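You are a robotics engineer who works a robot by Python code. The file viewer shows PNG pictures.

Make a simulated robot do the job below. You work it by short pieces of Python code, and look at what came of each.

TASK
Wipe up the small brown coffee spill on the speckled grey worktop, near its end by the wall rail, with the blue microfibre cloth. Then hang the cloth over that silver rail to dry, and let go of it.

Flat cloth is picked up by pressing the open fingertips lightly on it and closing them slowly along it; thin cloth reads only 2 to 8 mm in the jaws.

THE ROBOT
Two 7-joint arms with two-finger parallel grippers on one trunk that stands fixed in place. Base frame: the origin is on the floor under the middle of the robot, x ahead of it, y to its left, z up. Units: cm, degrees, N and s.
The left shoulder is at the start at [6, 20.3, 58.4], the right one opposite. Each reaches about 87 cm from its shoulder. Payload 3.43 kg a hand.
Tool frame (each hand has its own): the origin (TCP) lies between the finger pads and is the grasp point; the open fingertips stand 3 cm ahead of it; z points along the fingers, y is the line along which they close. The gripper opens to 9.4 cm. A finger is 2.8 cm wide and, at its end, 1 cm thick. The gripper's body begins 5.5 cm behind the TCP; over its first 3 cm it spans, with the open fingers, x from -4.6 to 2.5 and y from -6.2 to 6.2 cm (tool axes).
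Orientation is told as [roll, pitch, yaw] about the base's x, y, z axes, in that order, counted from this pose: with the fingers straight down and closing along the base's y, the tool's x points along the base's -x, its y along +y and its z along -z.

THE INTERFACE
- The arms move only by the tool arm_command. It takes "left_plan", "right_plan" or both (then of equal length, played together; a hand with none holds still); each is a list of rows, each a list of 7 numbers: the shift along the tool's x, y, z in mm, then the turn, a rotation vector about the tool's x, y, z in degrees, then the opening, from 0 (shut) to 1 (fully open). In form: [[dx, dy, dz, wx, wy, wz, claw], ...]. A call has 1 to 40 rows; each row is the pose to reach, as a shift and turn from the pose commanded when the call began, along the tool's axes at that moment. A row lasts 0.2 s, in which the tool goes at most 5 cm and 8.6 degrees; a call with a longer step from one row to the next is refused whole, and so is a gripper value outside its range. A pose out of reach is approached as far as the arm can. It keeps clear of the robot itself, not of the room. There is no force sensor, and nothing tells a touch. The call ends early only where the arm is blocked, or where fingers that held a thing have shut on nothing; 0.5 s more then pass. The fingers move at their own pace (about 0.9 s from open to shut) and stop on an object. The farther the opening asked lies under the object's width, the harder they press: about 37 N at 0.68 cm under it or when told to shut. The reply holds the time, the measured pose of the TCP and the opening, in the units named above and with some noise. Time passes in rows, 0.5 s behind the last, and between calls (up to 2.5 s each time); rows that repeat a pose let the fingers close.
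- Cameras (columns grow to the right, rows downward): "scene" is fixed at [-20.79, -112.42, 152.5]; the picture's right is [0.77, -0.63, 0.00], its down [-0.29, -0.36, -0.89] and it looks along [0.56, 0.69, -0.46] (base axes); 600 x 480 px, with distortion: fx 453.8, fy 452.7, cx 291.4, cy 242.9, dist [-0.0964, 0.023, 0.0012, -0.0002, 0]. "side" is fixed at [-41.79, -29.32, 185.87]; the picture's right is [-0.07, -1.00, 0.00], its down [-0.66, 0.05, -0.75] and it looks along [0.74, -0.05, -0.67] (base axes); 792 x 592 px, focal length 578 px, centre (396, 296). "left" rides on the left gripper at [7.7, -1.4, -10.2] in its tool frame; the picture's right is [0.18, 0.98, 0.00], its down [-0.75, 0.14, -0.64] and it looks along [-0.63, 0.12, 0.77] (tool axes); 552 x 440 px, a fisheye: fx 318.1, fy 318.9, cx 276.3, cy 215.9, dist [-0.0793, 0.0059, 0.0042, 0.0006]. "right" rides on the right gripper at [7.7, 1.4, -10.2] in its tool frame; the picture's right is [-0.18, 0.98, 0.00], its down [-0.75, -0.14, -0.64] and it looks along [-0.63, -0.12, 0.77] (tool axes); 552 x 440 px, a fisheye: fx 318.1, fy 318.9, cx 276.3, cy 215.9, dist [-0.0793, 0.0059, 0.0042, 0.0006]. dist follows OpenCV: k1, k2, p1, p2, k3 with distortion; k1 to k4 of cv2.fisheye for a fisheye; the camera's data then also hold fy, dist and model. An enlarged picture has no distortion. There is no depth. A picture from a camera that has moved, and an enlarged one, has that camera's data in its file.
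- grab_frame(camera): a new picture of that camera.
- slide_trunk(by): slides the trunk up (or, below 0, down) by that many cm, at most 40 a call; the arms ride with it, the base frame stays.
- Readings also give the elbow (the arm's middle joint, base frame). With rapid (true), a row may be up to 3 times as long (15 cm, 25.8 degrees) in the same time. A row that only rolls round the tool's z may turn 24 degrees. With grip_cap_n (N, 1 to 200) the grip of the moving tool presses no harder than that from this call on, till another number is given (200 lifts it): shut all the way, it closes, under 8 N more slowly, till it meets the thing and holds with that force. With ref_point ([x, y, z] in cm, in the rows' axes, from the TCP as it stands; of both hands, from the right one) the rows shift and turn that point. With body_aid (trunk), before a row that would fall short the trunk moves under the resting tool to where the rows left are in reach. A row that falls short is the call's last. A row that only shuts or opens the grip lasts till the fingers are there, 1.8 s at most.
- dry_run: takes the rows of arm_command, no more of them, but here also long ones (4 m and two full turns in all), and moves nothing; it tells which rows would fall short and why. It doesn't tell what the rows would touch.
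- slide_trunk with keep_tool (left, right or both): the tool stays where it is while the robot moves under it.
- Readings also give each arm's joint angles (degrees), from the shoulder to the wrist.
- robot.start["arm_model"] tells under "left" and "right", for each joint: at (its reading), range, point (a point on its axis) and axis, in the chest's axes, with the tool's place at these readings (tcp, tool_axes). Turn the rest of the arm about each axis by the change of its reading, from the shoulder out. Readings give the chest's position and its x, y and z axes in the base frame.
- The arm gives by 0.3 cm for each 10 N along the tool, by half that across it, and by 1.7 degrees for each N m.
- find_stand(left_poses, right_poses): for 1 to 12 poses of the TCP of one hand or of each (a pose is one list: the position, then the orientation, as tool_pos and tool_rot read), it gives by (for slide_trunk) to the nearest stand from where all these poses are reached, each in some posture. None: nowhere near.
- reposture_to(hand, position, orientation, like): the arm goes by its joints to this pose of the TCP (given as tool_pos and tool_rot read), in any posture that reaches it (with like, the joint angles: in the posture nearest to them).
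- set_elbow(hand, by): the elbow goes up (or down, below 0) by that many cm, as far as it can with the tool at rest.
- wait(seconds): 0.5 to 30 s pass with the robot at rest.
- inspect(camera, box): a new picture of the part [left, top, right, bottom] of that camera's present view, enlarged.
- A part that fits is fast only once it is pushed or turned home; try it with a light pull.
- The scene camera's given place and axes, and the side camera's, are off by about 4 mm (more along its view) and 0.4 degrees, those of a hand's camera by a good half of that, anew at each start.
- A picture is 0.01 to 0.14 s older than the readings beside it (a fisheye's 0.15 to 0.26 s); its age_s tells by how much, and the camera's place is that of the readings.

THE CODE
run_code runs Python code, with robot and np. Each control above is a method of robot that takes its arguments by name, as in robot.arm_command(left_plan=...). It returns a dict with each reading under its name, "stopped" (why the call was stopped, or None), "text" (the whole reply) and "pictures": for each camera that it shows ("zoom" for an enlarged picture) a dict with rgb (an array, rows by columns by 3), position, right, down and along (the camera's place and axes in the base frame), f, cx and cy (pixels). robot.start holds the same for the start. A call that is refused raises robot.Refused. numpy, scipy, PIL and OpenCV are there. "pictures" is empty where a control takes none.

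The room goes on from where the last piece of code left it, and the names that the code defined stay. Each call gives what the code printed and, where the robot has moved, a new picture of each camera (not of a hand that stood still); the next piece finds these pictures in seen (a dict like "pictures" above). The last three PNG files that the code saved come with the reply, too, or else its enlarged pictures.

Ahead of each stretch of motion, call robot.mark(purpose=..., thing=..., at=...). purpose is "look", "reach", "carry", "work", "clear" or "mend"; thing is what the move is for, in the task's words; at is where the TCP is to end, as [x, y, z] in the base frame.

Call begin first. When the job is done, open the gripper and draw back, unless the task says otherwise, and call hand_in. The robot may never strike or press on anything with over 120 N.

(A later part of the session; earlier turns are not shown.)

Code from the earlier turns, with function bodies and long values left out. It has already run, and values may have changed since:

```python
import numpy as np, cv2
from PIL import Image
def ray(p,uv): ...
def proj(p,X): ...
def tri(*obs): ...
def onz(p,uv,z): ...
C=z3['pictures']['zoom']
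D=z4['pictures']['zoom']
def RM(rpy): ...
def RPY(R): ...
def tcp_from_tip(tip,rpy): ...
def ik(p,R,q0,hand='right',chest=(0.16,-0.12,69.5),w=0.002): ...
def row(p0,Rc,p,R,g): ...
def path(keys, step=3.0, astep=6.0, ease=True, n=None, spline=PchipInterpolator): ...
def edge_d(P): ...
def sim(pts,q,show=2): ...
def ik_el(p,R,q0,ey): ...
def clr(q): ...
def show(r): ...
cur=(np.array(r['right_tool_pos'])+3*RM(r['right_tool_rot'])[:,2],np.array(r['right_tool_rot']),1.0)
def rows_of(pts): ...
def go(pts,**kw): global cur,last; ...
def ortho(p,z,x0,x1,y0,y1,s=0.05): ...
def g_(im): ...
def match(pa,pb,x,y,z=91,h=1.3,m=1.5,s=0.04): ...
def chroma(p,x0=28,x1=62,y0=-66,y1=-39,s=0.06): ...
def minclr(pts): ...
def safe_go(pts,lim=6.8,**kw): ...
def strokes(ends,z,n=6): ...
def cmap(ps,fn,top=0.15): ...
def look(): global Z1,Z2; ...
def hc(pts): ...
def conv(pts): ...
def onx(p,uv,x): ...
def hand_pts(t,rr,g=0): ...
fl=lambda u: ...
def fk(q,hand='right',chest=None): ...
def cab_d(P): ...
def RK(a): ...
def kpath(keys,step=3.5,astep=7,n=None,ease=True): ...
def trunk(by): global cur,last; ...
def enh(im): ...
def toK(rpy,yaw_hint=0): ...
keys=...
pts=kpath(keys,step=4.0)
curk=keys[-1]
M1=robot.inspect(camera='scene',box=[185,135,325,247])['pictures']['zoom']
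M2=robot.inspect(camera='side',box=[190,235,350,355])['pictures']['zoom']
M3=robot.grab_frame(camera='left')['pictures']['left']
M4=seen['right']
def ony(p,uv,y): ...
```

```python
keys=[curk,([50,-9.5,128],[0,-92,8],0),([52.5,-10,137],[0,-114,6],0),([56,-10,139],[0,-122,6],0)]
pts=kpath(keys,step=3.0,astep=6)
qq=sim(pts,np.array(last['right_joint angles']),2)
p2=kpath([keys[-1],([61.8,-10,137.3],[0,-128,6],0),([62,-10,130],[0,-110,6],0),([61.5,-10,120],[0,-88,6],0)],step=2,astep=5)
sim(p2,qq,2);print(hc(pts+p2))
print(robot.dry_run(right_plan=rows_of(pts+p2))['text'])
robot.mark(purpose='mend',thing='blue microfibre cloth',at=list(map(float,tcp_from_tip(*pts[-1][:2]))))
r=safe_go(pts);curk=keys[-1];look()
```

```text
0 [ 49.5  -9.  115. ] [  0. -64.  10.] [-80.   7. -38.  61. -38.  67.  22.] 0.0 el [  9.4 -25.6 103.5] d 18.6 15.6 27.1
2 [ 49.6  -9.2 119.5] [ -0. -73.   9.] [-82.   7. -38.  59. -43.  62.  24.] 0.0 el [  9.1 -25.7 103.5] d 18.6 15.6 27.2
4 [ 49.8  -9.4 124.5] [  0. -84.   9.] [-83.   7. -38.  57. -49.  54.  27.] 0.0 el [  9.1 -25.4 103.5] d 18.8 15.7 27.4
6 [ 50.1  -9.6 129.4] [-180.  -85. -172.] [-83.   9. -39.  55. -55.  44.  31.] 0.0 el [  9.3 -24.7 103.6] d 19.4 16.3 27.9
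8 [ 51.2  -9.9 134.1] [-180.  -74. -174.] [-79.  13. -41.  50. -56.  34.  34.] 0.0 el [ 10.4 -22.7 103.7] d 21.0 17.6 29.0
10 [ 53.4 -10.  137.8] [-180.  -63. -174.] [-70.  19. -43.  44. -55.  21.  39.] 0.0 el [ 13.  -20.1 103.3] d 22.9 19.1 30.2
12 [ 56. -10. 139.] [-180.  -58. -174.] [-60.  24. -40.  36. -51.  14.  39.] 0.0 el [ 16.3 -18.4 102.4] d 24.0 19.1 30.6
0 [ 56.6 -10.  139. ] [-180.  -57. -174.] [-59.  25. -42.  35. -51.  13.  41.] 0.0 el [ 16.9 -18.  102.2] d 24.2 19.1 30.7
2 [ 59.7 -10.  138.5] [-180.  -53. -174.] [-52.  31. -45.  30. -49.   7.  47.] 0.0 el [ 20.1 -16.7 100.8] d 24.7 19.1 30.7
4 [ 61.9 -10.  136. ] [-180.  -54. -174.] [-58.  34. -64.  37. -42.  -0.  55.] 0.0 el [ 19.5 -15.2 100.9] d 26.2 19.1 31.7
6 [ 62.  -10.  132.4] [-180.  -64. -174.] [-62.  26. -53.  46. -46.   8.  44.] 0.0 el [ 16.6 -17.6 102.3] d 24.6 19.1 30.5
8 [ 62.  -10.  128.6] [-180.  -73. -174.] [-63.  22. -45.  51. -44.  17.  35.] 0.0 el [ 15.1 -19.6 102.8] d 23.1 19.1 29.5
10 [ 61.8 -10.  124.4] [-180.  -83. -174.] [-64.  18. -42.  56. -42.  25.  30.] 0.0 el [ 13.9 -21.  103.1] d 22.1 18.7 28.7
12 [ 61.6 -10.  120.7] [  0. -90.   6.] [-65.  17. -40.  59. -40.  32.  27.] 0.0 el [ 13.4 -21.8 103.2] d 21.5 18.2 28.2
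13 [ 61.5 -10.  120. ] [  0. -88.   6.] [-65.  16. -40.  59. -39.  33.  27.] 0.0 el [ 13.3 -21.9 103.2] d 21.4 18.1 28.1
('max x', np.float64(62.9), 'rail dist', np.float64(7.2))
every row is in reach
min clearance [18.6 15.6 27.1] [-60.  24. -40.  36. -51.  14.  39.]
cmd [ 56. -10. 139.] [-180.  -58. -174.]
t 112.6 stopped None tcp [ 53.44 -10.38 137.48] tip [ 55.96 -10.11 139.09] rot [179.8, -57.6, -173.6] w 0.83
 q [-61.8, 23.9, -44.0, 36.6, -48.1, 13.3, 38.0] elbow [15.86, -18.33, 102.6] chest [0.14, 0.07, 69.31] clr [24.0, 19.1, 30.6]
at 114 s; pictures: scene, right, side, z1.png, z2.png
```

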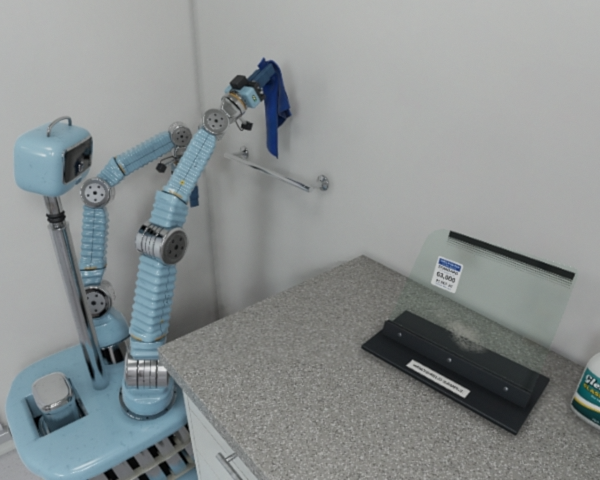

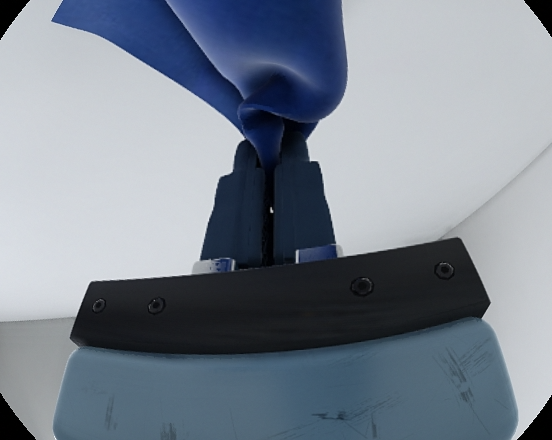

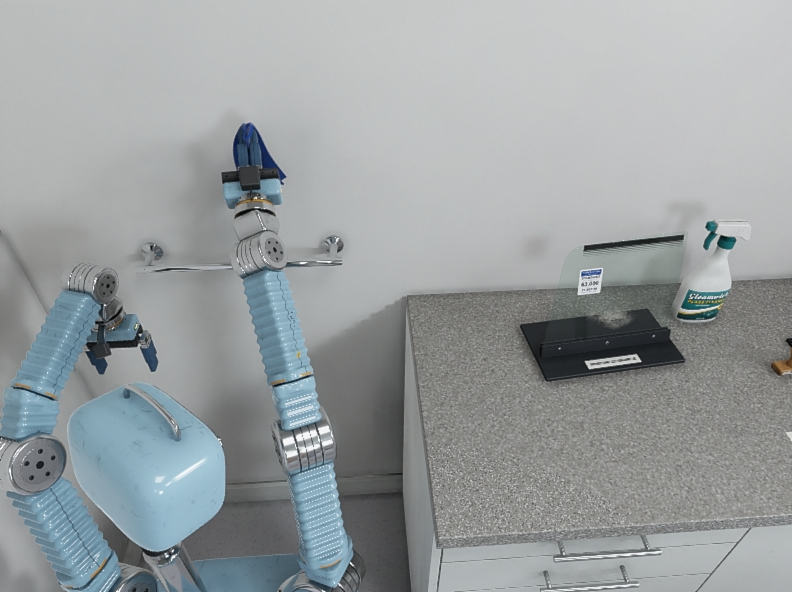

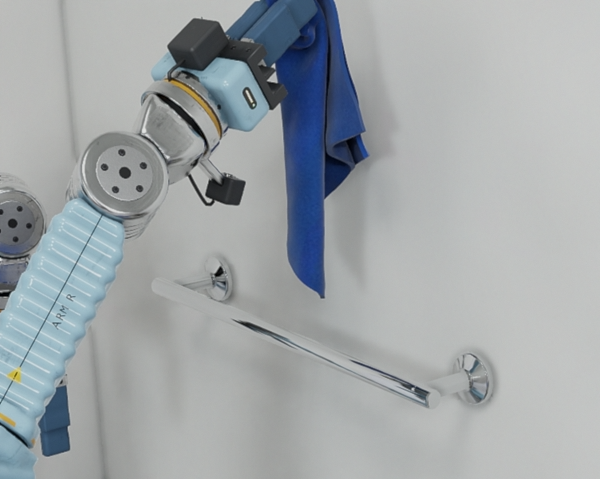

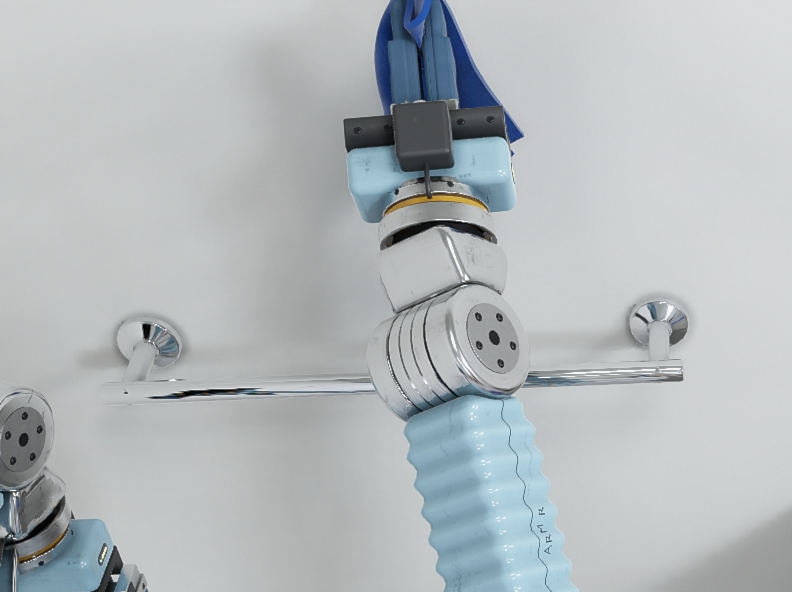

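```python
print('B',tri((Z1,(366,130)),(Z2,(524,136)),(seen['right'],(51,21))),'D',tri((Z1,(368,156)),(Z2,(514,154))))
for y in(-14,-11,-8): print(y,'bottom',ony(Z1,(322,298),y),'left bottom',ony(Z1,(288,258),y),'back fold',ony(Z1,(325,197),y))
keys=[curk,([61.3,-10,136.5],[0,-122,6],0),([62,-10,131],[0,-108,6],0),([62,-10,125],[0,-94,6],0)]
pts=kpath(keys,step=1.7,astep=4.5)
qq=sim(pts,np.array(last['right_joint angles']),3);print(hc(pts))
robot.mark(purpose='mend',thing='blue microfibre cloth',at=list(map(float,tcp_from_tip(*pts[-1][:2]))))
r=safe_go(pts);curk=keys[-1]
def look():
    global Z1,Z2
    Z1=robot.inspect(camera='scene',box=[190,90,370,234])['pictures']['zoom']
    Z2=robot.inspect(camera='side',box=[140,165,380,345])['pictures']['zoom']
    Image.fromarray(Z1['rgb']).save('z1.png');Image.fromarray(Z2['rgb']).save('z2.png')
look()
```

```text
B (array([ 58.16, -15.34, 128.38]), [0.1, 0.27, 0.31]) D (array([ 59.67, -13.98, 126.06]), [0.17, 0.17])
-14 bottom [ 54.37 -14.   114.52] left bottom [ 50.85 -14.   118.66] back fold [ 54.86 -14.   123.16]
-11 bottom [ 56.67 -11.   113.36] left bottom [ 53.03 -11.   117.63] back fold [ 57.17 -11.   122.27]
-8 bottom [ 58.96  -8.   112.2 ] left bottom [ 55.21  -8.   116.6 ] back fold [ 59.47  -8.   121.38]
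0 [ 56.5 -10.  138.9] [-180.  -58. -174.] [-59.  25. -41.  34. -46.  14.  35.] 0.0 el [ 17.  -18.  102.2] d 24.2 19.1 30.7
3 [ 60.4 -10.  137.5] [-180.  -58. -174.] [-47.  31. -32.  26. -39.  14.  29.] 0.0 el [ 21.1 -17.2 100.4] d 24.2 19.1 30.0
6 [ 61.9 -10.  133.3] [-180.  -65. -174.] [-54.  26. -38.  39. -41.  15.  32.] 0.0 el [ 18.2 -18.3 101.8] d 23.7 19.1 29.9
9 [ 62.  -10.  128.6] [-180.  -78. -174.] [-56.  22. -33.  44. -39.  26.  25.] 0.0 el [ 16.5 -19.8 102.4] d 22.7 19.1 29.3
12 [ 62. -10. 125.] [ 180.  -86. -174.] [-56.  20. -32.  47. -37.  33.  23.] 0.0 el [ 15.8 -20.5 102.6] d 22.2 19.1 28.9
('max x', np.float64(62.6), 'rail dist', np.float64(8.4))
min clearance [22.2 19.1 28.9] [-56.  20. -32.  47. -37.  33.  23.]
cmd [ 62. -10. 125.] [ 180.  -86. -174.]
t 117.9 stopped None tcp [ 59.05 -10.54 124.74] tip [ 62.02 -10.22 124.96] rot [178.9, -85.8, -172.7] w 0.83
 q [-55.5, 19.7, -30.3, 47.0, -37.8, 33.0, 22.9] elbow [15.74, -20.59, 102.7] chest [0.15, 0.07, 69.31] clr [21.9, 18.8, 28.7]
at 118 s; pictures: scene, right, side, z1.png, z2.png
```

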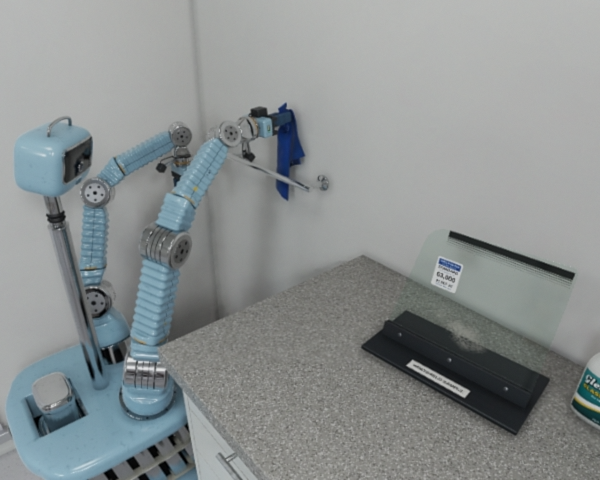

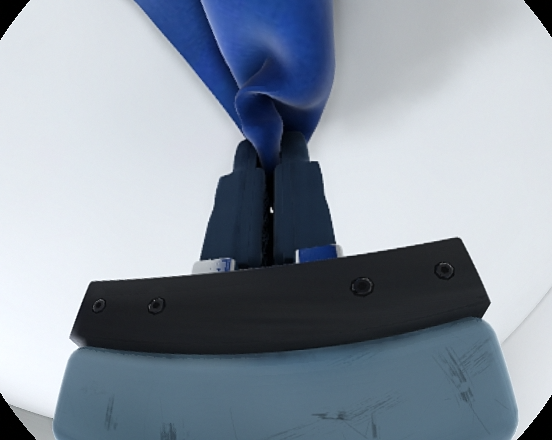

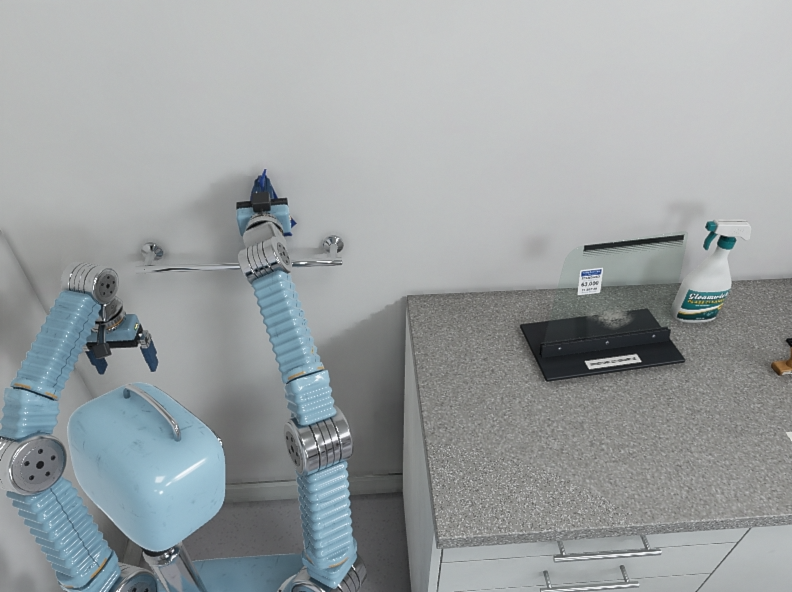

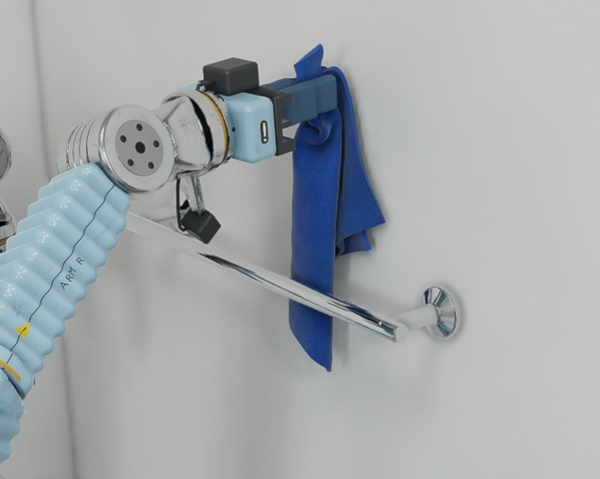

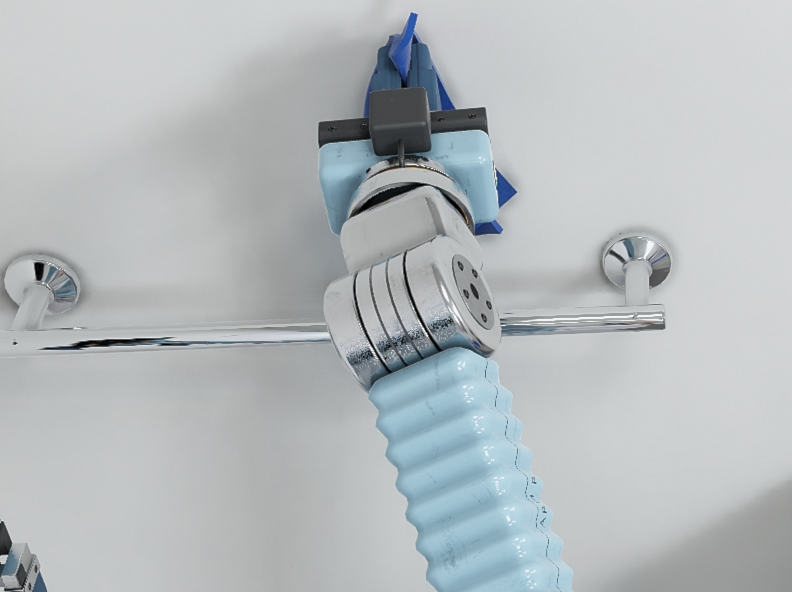

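```python
keys=[curk,([61.8,-10,118.5],[0,-82,6],0),([60,-10,114.8],[0,-74,6],0),([55,-10,114],[0,-64,6],0),([50.3,-10,110.5],[0,-56,6],0)]
pts=kpath(keys,step=1.4,astep=4)
qq=sim(pts,np.array(last['right_joint angles']),3);print(hc(pts))
p2=kpath([keys[-1],([50.5,-10,106],[0,-54,6],0),([53.5,-10,102.5],[0,-56,6],0)],step=1.4);sim(p2,qq,3);print(hc(p2))
robot.mark(purpose='mend',thing='blue microfibre cloth',at=list(map(float,tcp_from_tip(*pts[-1][:2]))))
r=safe_go(pts);curk=keys[-1]
def look():
    global Z1,Z2
    Z1=robot.inspect(camera='scene',box=[215,135,345,239])['pictures']['zoom']
    Z2=robot.inspect(camera='side',box=[180,215,360,350])['pictures']['zoom']
    Image.fromarray(Z1['rgb']).save('z1.png');Image.fromarray(Z2['rgb']).save('z2.png')
look()
```

```text
0 [ 62.  -10.  124.5] [-180.  -87. -174.] [-56.  20. -30.  48. -38.  34.  23.] 0.0 el [ 15.7 -20.7 102.6] d 22.0 18.9 28.8
3 [ 61.9 -10.  120.5] [ -0. -86.   6.] [-57.  18. -30.  53. -37.  38.  23.] 0.0 el [ 14.9 -21.5 102.8] d 21.5 18.4 28.3
6 [ 61.1 -10.  116.2] [  0. -78.   6.] [-58.  16. -30.  57. -37.  44.  23.] 0.0 el [ 14.1 -22.4 103. ] d 20.8 17.8 27.8
9 [ 57.6 -10.  114.4] [  0. -69.   6.] [-61.  14. -29.  56. -35.  57.  21.] 0.0 el [ 13.1 -22.9 103.2] d 20.6 17.5 27.9
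12 [ 53.5 -10.  113.4] [  0. -61.   6.] [-64.  12. -28.  55. -35.  68.  21.] 0.0 el [ 12.1 -23.4 103.4] d 20.2 17.2 28.0
15 [ 50.6 -10.  110.9] [  0. -56.   6.] [-68.   8. -27.  62. -38.  72.  25.] 0.0 el [ 10.6 -25.3 103.4] d 18.8 15.8 27.0
16 [ 50.3 -10.  110.5] [  0. -56.   6.] [-69.   8. -27.  63. -39.  73.  26.] 0.0 el [ 10.4 -25.6 103.4] d 18.6 15.6 26.9
('max x', np.float64(62.3), 'rail dist', np.float64(4.7))
0 [ 50.3 -10.  110. ] [  0. -56.   6.] [-69.   7. -27.  64. -39.  72.  26.] 0.0 el [ 10.3 -25.8 103.3] d 18.4 15.5 26.7
3 [ 50.5 -10.  106.5] [  0. -54.   6.] [-69.   4. -27.  73. -41.  69.  30.] 0.0 el [  9.6 -27.5 103.1] d 17.0 14.2 25.3
6 [ 52.4 -10.  103.3] [ -0. -55.   6.] [-68.   3. -28.  80. -43.  61.  33.] 0.0 el [  9.5 -28.2 103. ] d 16.4 13.7 24.1
8 [ 53.5 -10.  102.5] [ -0. -56.   6.] [-67.   4. -29.  82. -43.  58.  33.] 0.0 el [  9.7 -28.1 103. ] d 16.5 13.8 24.0
('max x', np.float64(54.5), 'rail dist', np.float64(4.3))
min clearance [18.6 15.6 26.9] [-69.   8. -27.  63. -39.  73.  26.]
cmd [ 50.3 -10.  110.5] [  0. -56.   6.]
t 122.3 stopped None tcp [ 47.81 -10.2  111.81] tip [ 50.29  -9.94 110.14] rot [0.0, -56.2, 6.1] w 0.83
 q [-68.1, 7.0, -25.6, 63.8, -39.8, 72.3, 26.1] elbow [10.05, -25.77, 103.47] chest [0.14, 0.07, 69.31] clr [18.2, 15.3, 26.6]
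at 123 s; pictures: scene, right, side, z1.png, z2.png
```

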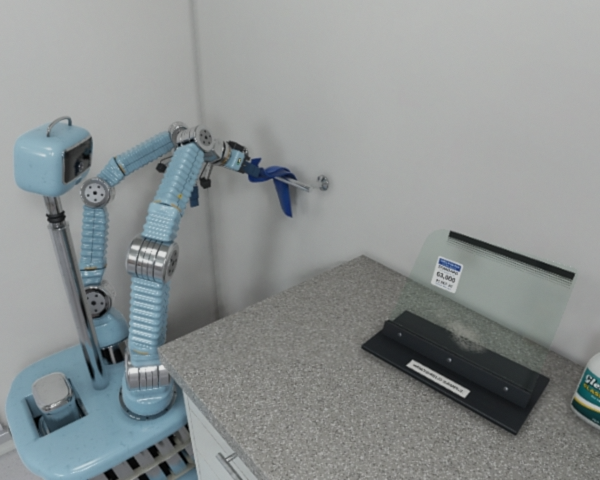

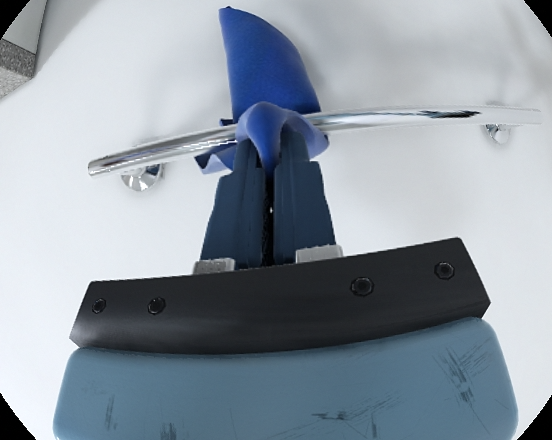

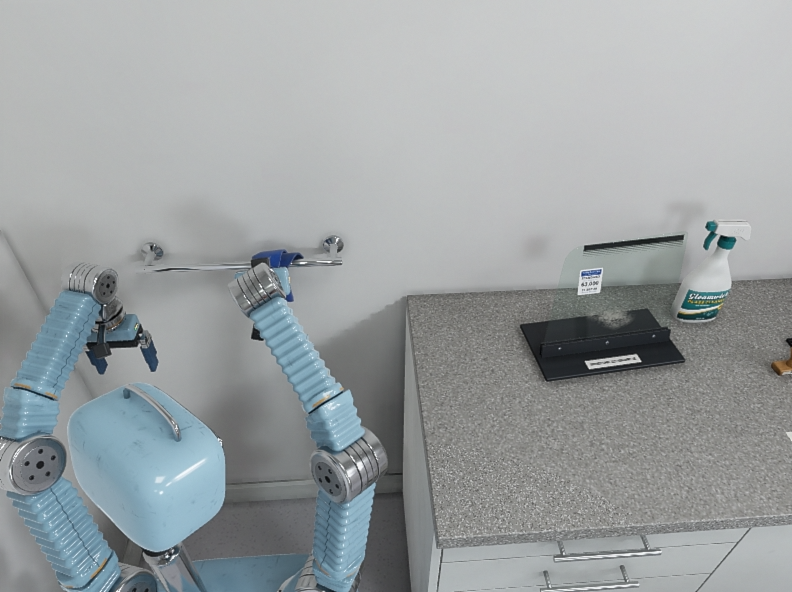

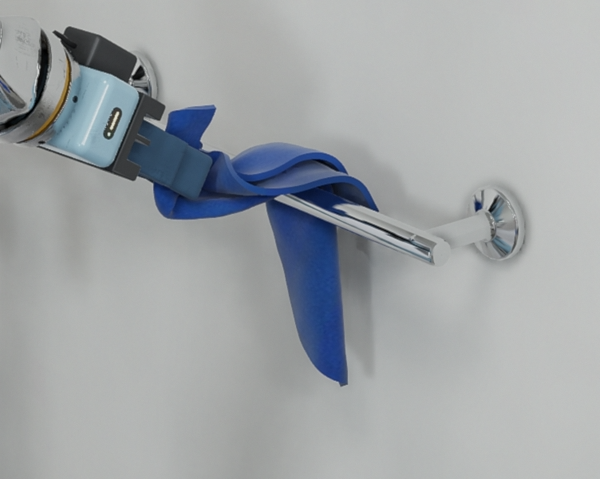

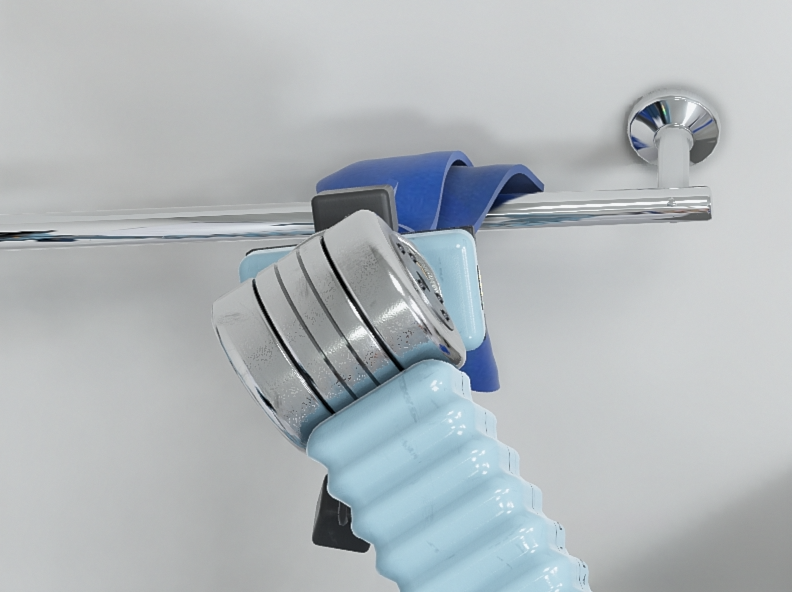

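```python
Hh=seen['right']
print('C',tri((Z1,(343,385)),(Z2,(498,390)),(Hh,(226,8))))
print('B',tri((Z2,(545,190)),(Hh,(195,157)),(Z1,(379,212))))
print('top',tri((Z1,(335,157)),(Z2,(462,152))),tri((Z1,(358,180)),(Z2,(525,166))))
u,v=np.meshgrid(np.linspace(0,24.5,200),np.linspace(0,24.5,200));rr_=np.hypot(u,v)
for r0 in (15,16,17,18,19,20,21): print(r0,'front dry share',(rr_<r0).mean().round(2))
a=robot.inspect(camera='right',box=[170,0,370,190])['pictures']['zoom']
b=robot.inspect(camera='scene',box=[235,145,325,225])['pictures']['zoom']
Image.fromarray(enh(a['rgb'])[::-1,::-1]).save('a.png');Image.fromarray(enh(b['rgb'])).resize((1000,int(1000*b['rgb'].shape[0]/b['rgb'].shape[1])),Image.BICUBIC).save('b.png')
```

```text
C (array([ 60.52, -12.28,  93.64]), [0.1, 0.12, 0.17])
B (array([ 60.01, -16.39, 107.55]), [0.12, 0.34, 0.25])
top (array([ 59.62, -12.61, 110.16]), [0.1, 0.1]) (array([ 59.05, -15.66, 109.55]), [0.11, 0.11])
15 front dry share 0.29
16 front dry share 0.33
17 front dry share 0.38
18 front dry share 0.42
19 front dry share 0.47
20 front dry share 0.52
21 front dry share 0.58
at 123 s; pictures: a.png, b.png
```

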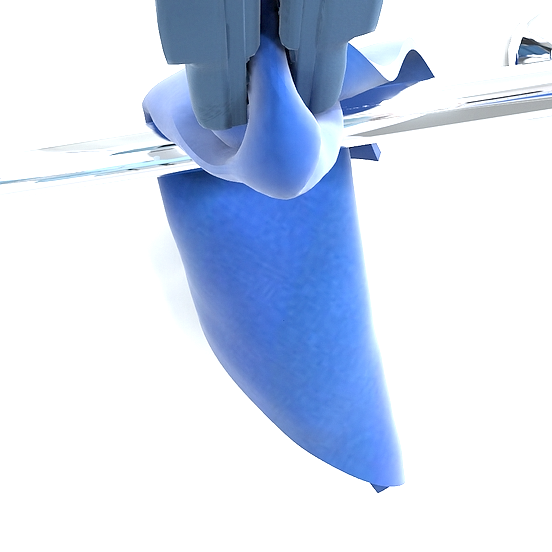

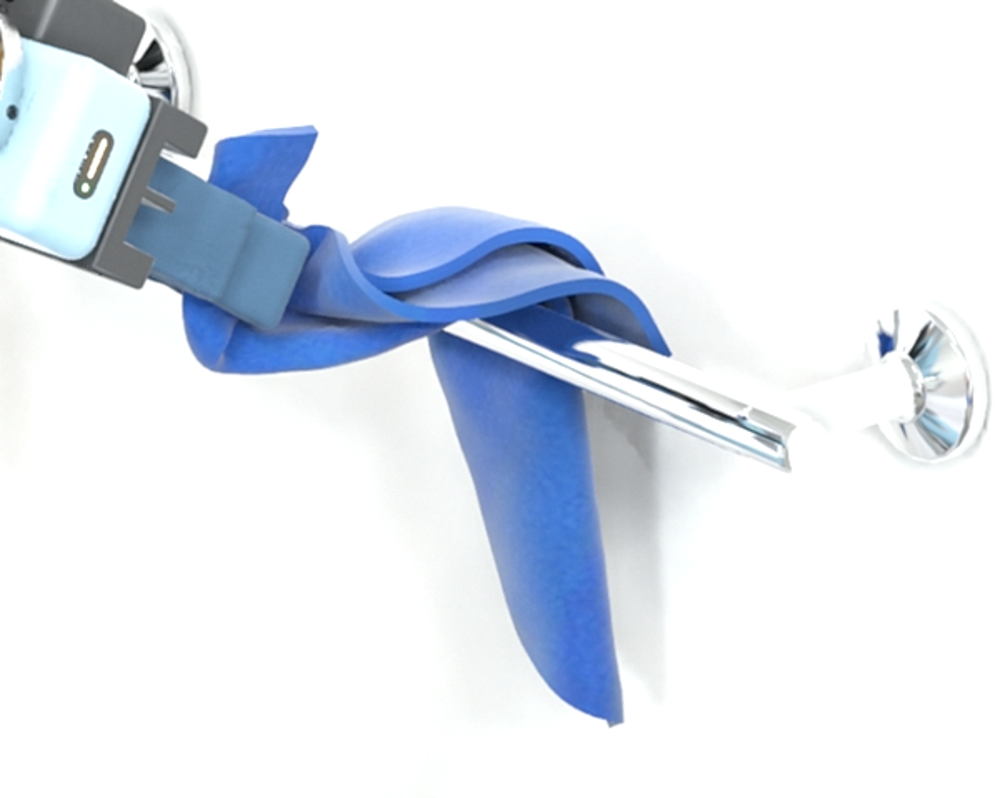

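```python
keys=[curk,([51.9,-10,108.6],[0,-60,6],0),([53.0,-10,106.3],[0,-65,6],0),([53.8,-10,104.6],[0,-69,6],0)]
pts=kpath(keys,step=0.9,astep=3)
print(hc(pts))
robot.mark(purpose='mend',thing='blue microfibre cloth',at=list(map(float,tcp_from_tip(*pts[-1][:2]))))
r=safe_go(pts);curk=keys[-1];look()
a=robot.inspect(camera='right',box=[150,0,410,260])['pictures']['zoom'];Image.fromarray(a['rgb'][::-1,::-1]).save('a.png')
```

```text
('max x', np.float64(54.5), 'rail dist', np.float64(2.9))
min clearance [14.2 11.7 21.9] [-68.  -2. -26.  92. -61.  48.  47.]
cmd [ 53.8 -10.  104.6] [  0. -69.   6.]
t 126.0 stopped None tcp [ 51.01 -10.14 105.5 ] tip [ 53.8   -9.84 104.43] rot [0.0, -69.2, 6.1] w 0.83
 q [-67.6, -2.0, -25.6, 91.7, -61.1, 47.8, 47.4] elbow [8.26, -30.67, 102.26] chest [0.12, 0.06, 69.31] clr [14.1, 11.6, 21.8]
at 126 s; pictures: scene, right, side, z1.png, z2.png, a.png
```

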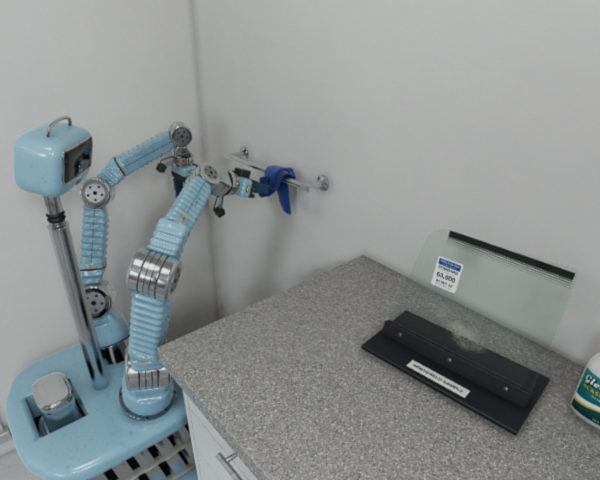

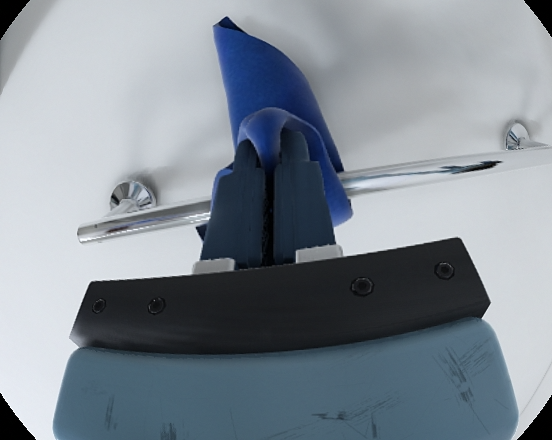

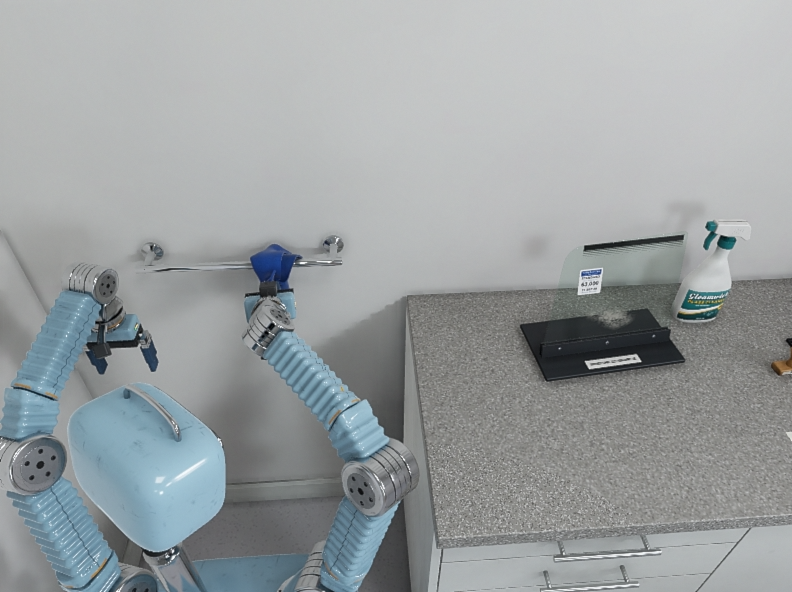

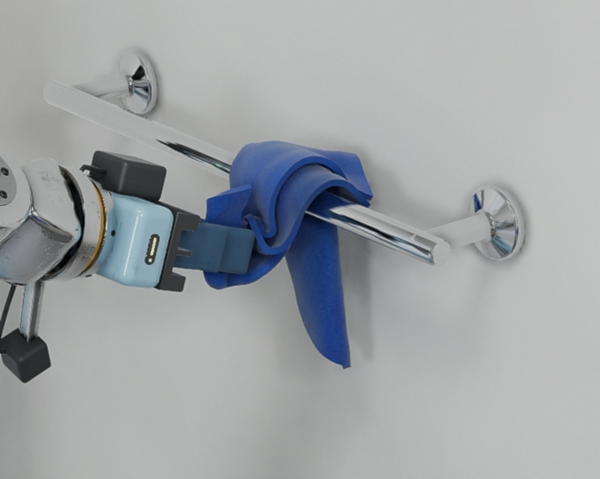

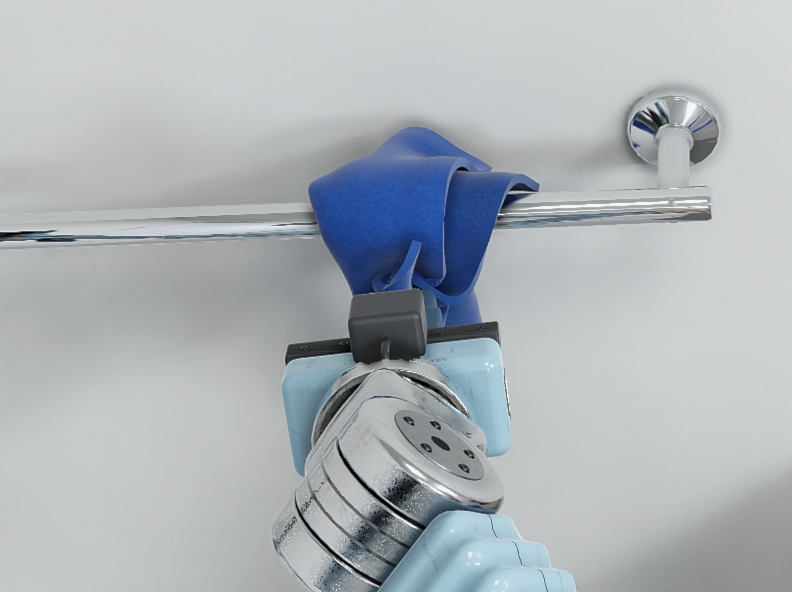

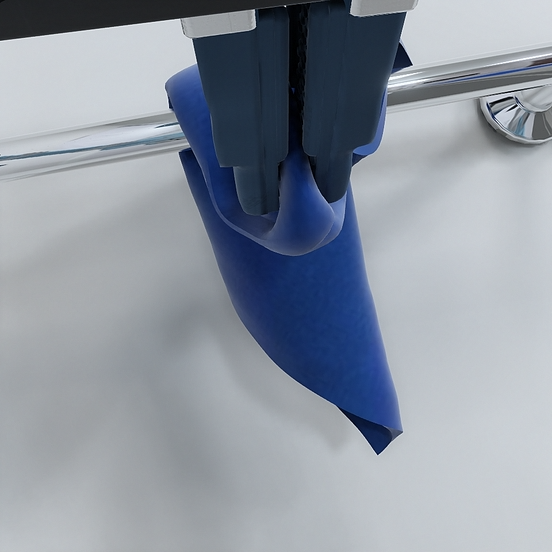

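```python
print('C before',tri((Z1,(347,367)),(seen['right'],(214,26))))
keys=[curk,([53.5,-10,107.3],[0,-72,6],0)]
pts=kpath(keys,step=0.8,astep=3)
print(hc(pts))
robot.mark(purpose='mend',thing='blue microfibre cloth',at=list(map(float,tcp_from_tip(*pts[-1][:2]))))
r=safe_go(pts);curk=keys[-1];look()
a=robot.inspect(camera='right',box=[150,0,410,260])['pictures']['zoom'];Image.fromarray(a['rgb'][::-1,::-1]).save('a.png')
```

```text
C before (array([ 60.75, -12.32,  94.7 ]), [0.13, 0.13])
('max x', np.float64(54.4), 'rail dist', np.float64(2.7))
min clearance [14.2 11.7 21.9] [-68.  -2. -25.  89. -62.  48.  47.]
cmd [ 53.5 -10.  107.3] [ -0. -72.   6.]
t 127.6 stopped None tcp [ 50.7  -10.43 108.11] tip [ 53.53 -10.12 107.18] rot [0.3, -71.9, 5.9] w 0.83
 q [-67.8, -2.1, -24.6, 88.8, -61.9, 48.3, 46.5] elbow [7.88, -30.83, 102.14] chest [0.13, 0.05, 69.31] clr [14.1, 11.6, 22.1]
at 128 s; pictures: scene, right, side, z1.png, z2.png, a.png
```

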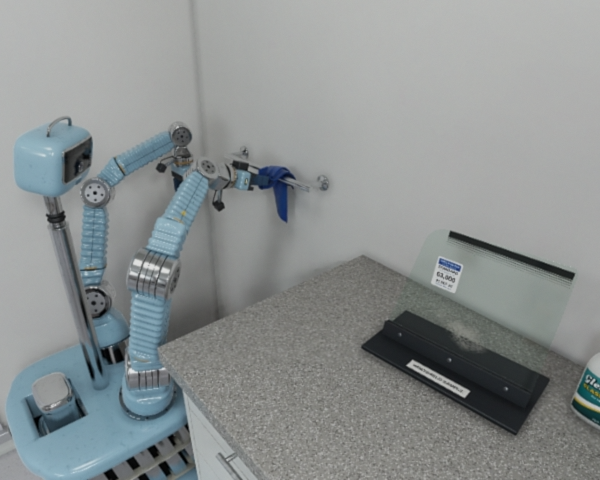

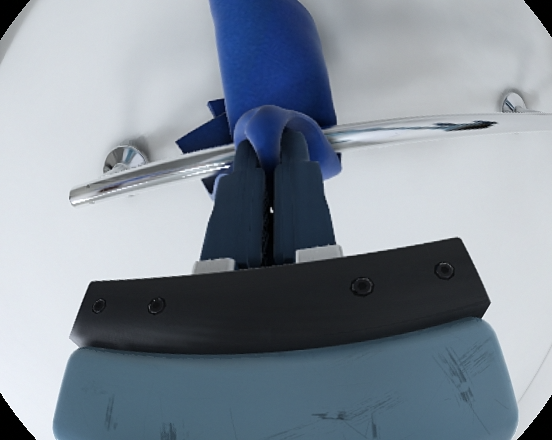

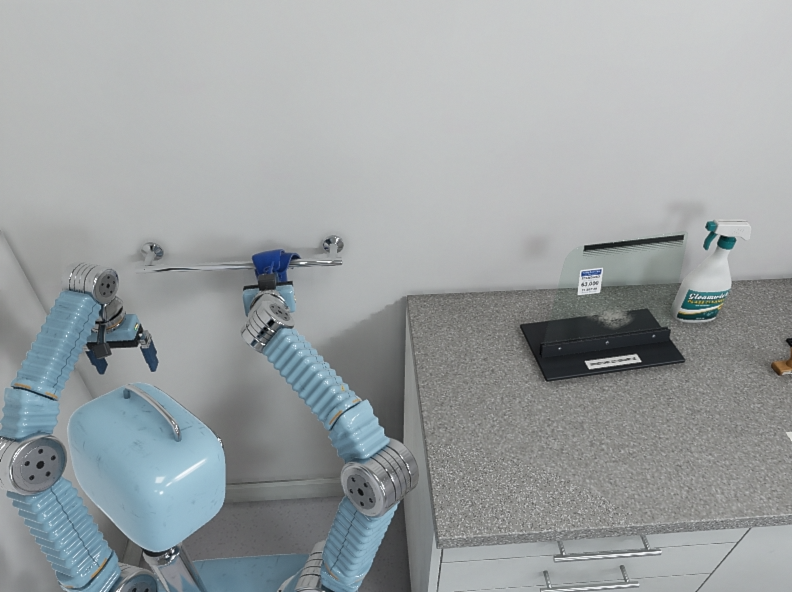

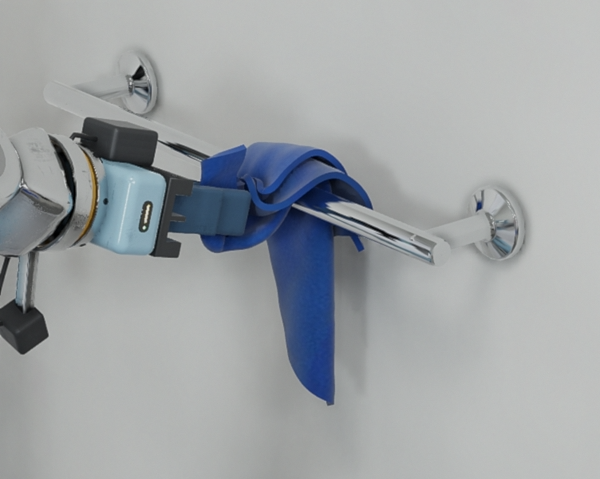

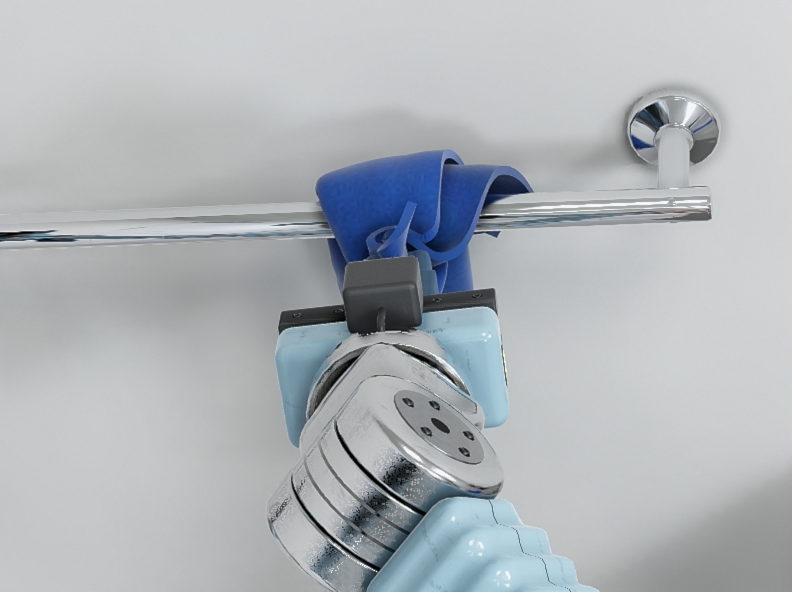

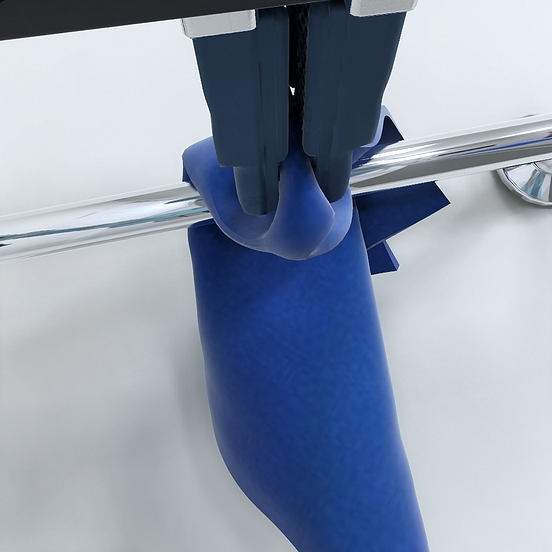

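```python
f2=lambda u:(a['rgb'].shape[1]-1-u[0],a['rgb'].shape[0]-1-u[1])
print('B',tri((a,f2((450,200))),(Z2,(498,238))))
print('D',tri((a,f2((398,268))),(Z1,(361,250))))
print('knee',tri((a,f2((228,478))),(Z1,(290,360))),[onx(a,f2((222,465)),x) for x in (58,59,60)])
print('spine end',[onx(Z1,(330,404),x) for x in (59,60,61)])
print('spine low',[onx(a,f2((425,550)),x) for x in (59,60,61)])
print('at rail',onx(a,f2((190,228)),59.2),onx(a,f2((362,225)),59.2))
print('top crossing: left fold',onx(Z2,(318,185),57.9),'D edge',tri((Z2,(447,152)),(Z1,(322,154))),'B edge',tri((Z2,(502,168)),(Z1,(340,177))))
b=robot.inspect(camera='scene',box=[240,150,330,230])['pictures']['zoom']
Image.fromarray(np.clip(b['rgb']*1.45,0,255).astype(np.uint8)).resize((1100,int(1100*b['rgb'].shape[0]/b['rgb'].shape[1])),Image.BICUBIC).save('b.png')
```

```text
B (array([ 57.63, -14.9 , 105.72]), [1.02, 1.02])
D (array([ 60.88, -13.73, 103.44]), [0.27, 0.27])
knee (array([60.32, -6.33, 95.47]), [1.86, 1.86]) [array([58.  , -6.07, 98.36]), array([59.  , -5.86, 98.08]), array([60.  , -5.65, 97.8 ])]
spine end [array([ 59.  , -12.64,  92.7 ]), array([ 60.  , -11.39,  91.95]), array([ 61.  , -10.14,  91.2 ])]
spine low [array([ 59.  , -12.16,  94.74]), array([ 60.  , -12.26,  94.29]), array([ 61.  , -12.36,  93.85])]
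at rail [ 59.2   -5.55 106.25] [ 59.2  -12.55 105.09]
top crossing: left fold [ 57.9   -5.76 109.95] D edge (array([ 59.18, -11.93, 110.38]), [0.22, 0.22]) B edge (array([ 58.56, -14.56, 109.68]), [0.25, 0.25])
at 128 s; pictures: b.png
```

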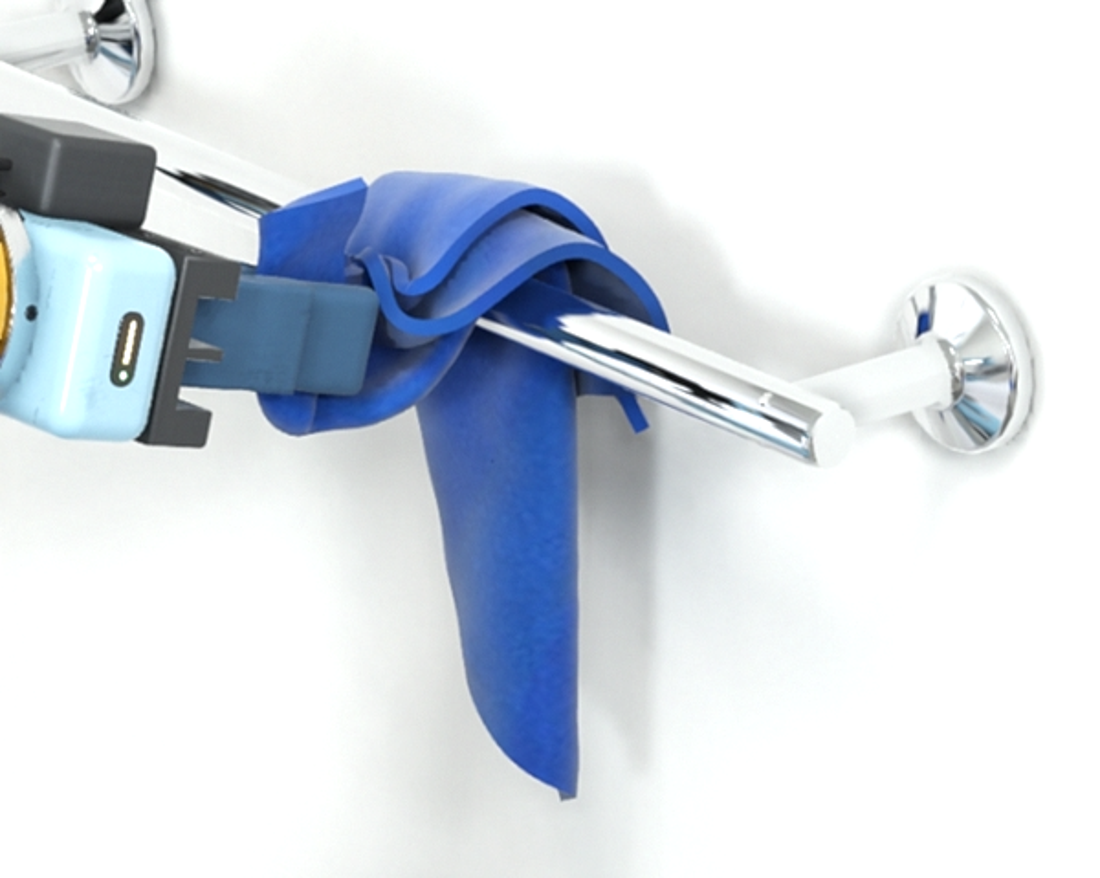

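```python
keys=[curk,([53.8,-10,105.35],[0,-72,6],0)]
pts=kpath(keys,step=0.8,astep=3)
robot.mark(purpose='mend',thing='blue microfibre cloth',at=list(map(float,tcp_from_tip(*pts[-1][:2]))))
r=safe_go(pts);curk=keys[-1];look()
a=robot.inspect(camera='right',box=[150,0,410,260])['pictures']['zoom'];Image.fromarray(a['rgb'][::-1,::-1]).save('a.png')
def tail(P):
    im=P['rgb'].astype(int);m=(im[...,2]-im[...,0]>30)&(im[...,0]<80);m[:,:270]=0
    ys,xs=np.nonzero(m);k=ys.argmax();return (xs[k],ys[k]),ony(P,(xs[k],ys[k]),-12.3)
print(tail(Z1))
```

```text
min clearance [13.9 11.4 21.5] [-67.  -3. -25.  93. -65.  46.  51.]
cmd [ 53.8  -10.   105.35] [ -0. -72.   6.]
t 129.2 stopped None tcp [ 51.   -10.34 106.27] tip [ 53.84 -10.03 105.34] rot [0.3, -72.0, 5.9] w 0.83
 q [-67.0, -2.9, -24.6, 92.8, -64.7, 46.1, 50.0] elbow [8.12, -31.45, 102.32] chest [0.12, 0.05, 69.31] clr [13.7, 11.2, 21.4]
((np.int64(337), np.int64(386)), array([ 59.9 , -12.3 ,  93.66]))
at 129 s; pictures: scene, right, side, z1.png, z2.png, a.png
```

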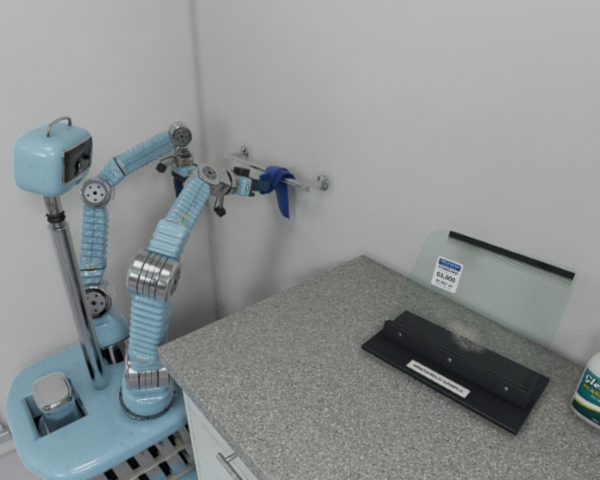

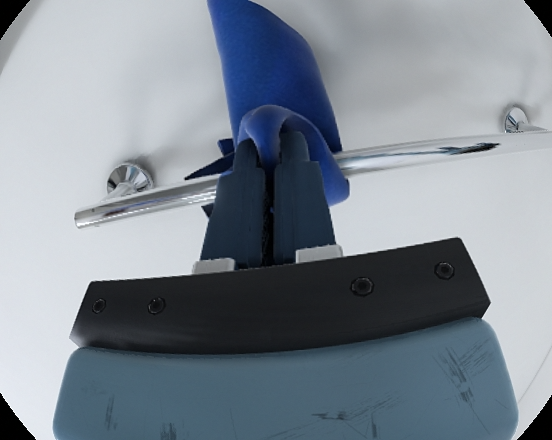

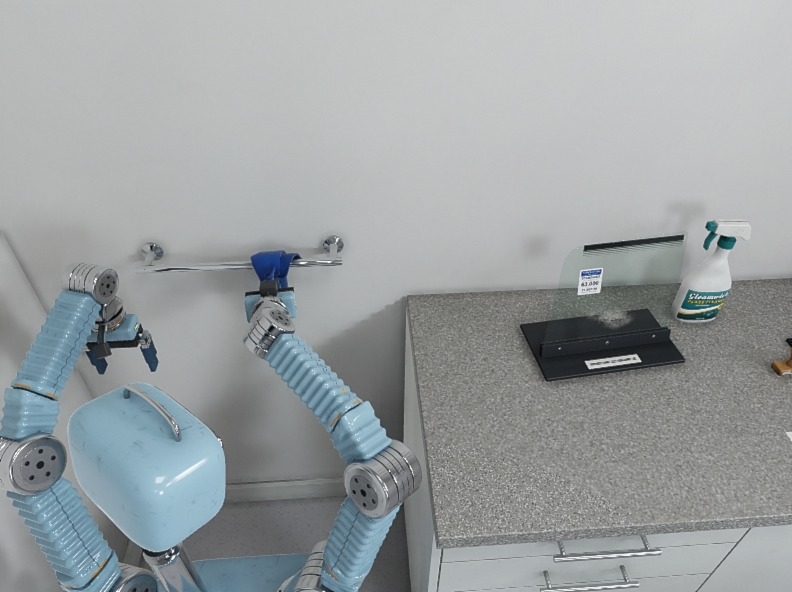

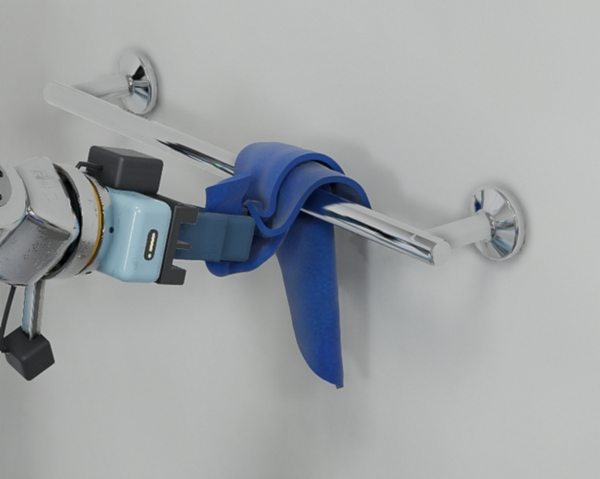

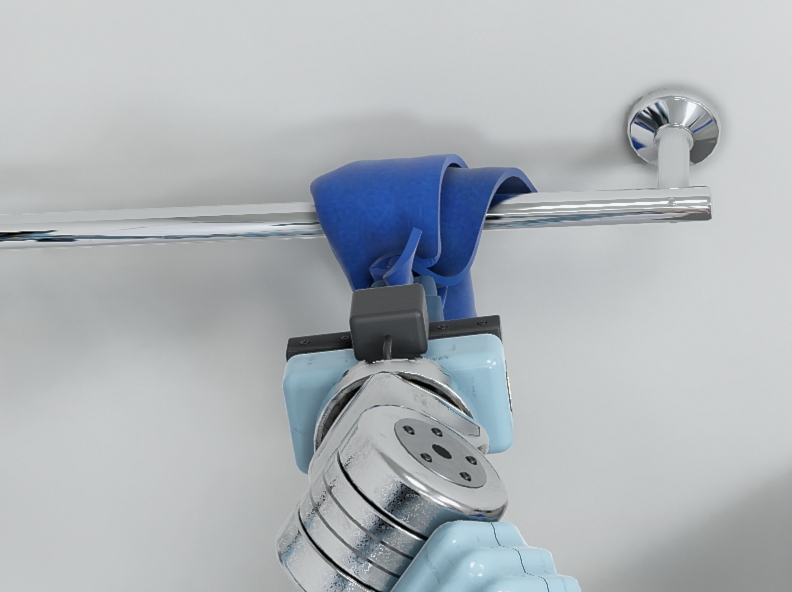

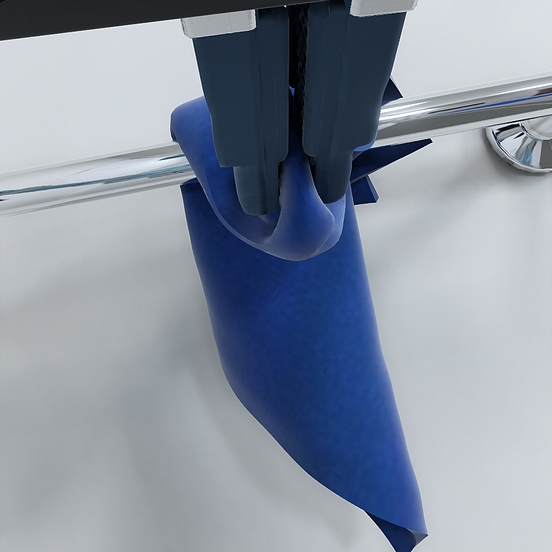

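```python
t=[53.85,-10,105.15]
robot.mark(purpose='clear',thing='blue microfibre cloth',at=list(map(float,tcp_from_tip(t,cur[1]))))
r=go([(t,cur[1],0),(t,cur[1],1.0)]);curk=(t,curk[1],1.0)
look();Image.fromarray(Z1['rgb']).save('z0.png')
try: print(tail(Z1))
except Exception as e: print(e)
r=robot.wait(seconds=2);look()
try: print(tail(Z1))
except Exception as e: print(e)
```

```text
cmd [ 53.85 -10.   105.15] [ -0. -72.   6.]
t 130.3 stopped None tcp [ 51.03 -10.41 105.95] tip [ 53.87 -10.11 105.03] rot [-0.4, -72.1, 6.4] w 9.41
 q [-66.8, -3.0, -24.6, 93.4, -65.3, 45.8, 50.5] elbow [8.12, -31.45, 102.32] chest [0.13, 0.05, 69.31] clr [13.7, 11.2, 21.3]
((np.int64(280), np.int64(280)), array([ 55.17, -12.3 , 102.61]))
((np.int64(281), np.int64(280)), array([ 55.25, -12.3 , 102.59]))
at 133 s; pictures: scene, right, side, z0.png, z1.png, z2.png
```

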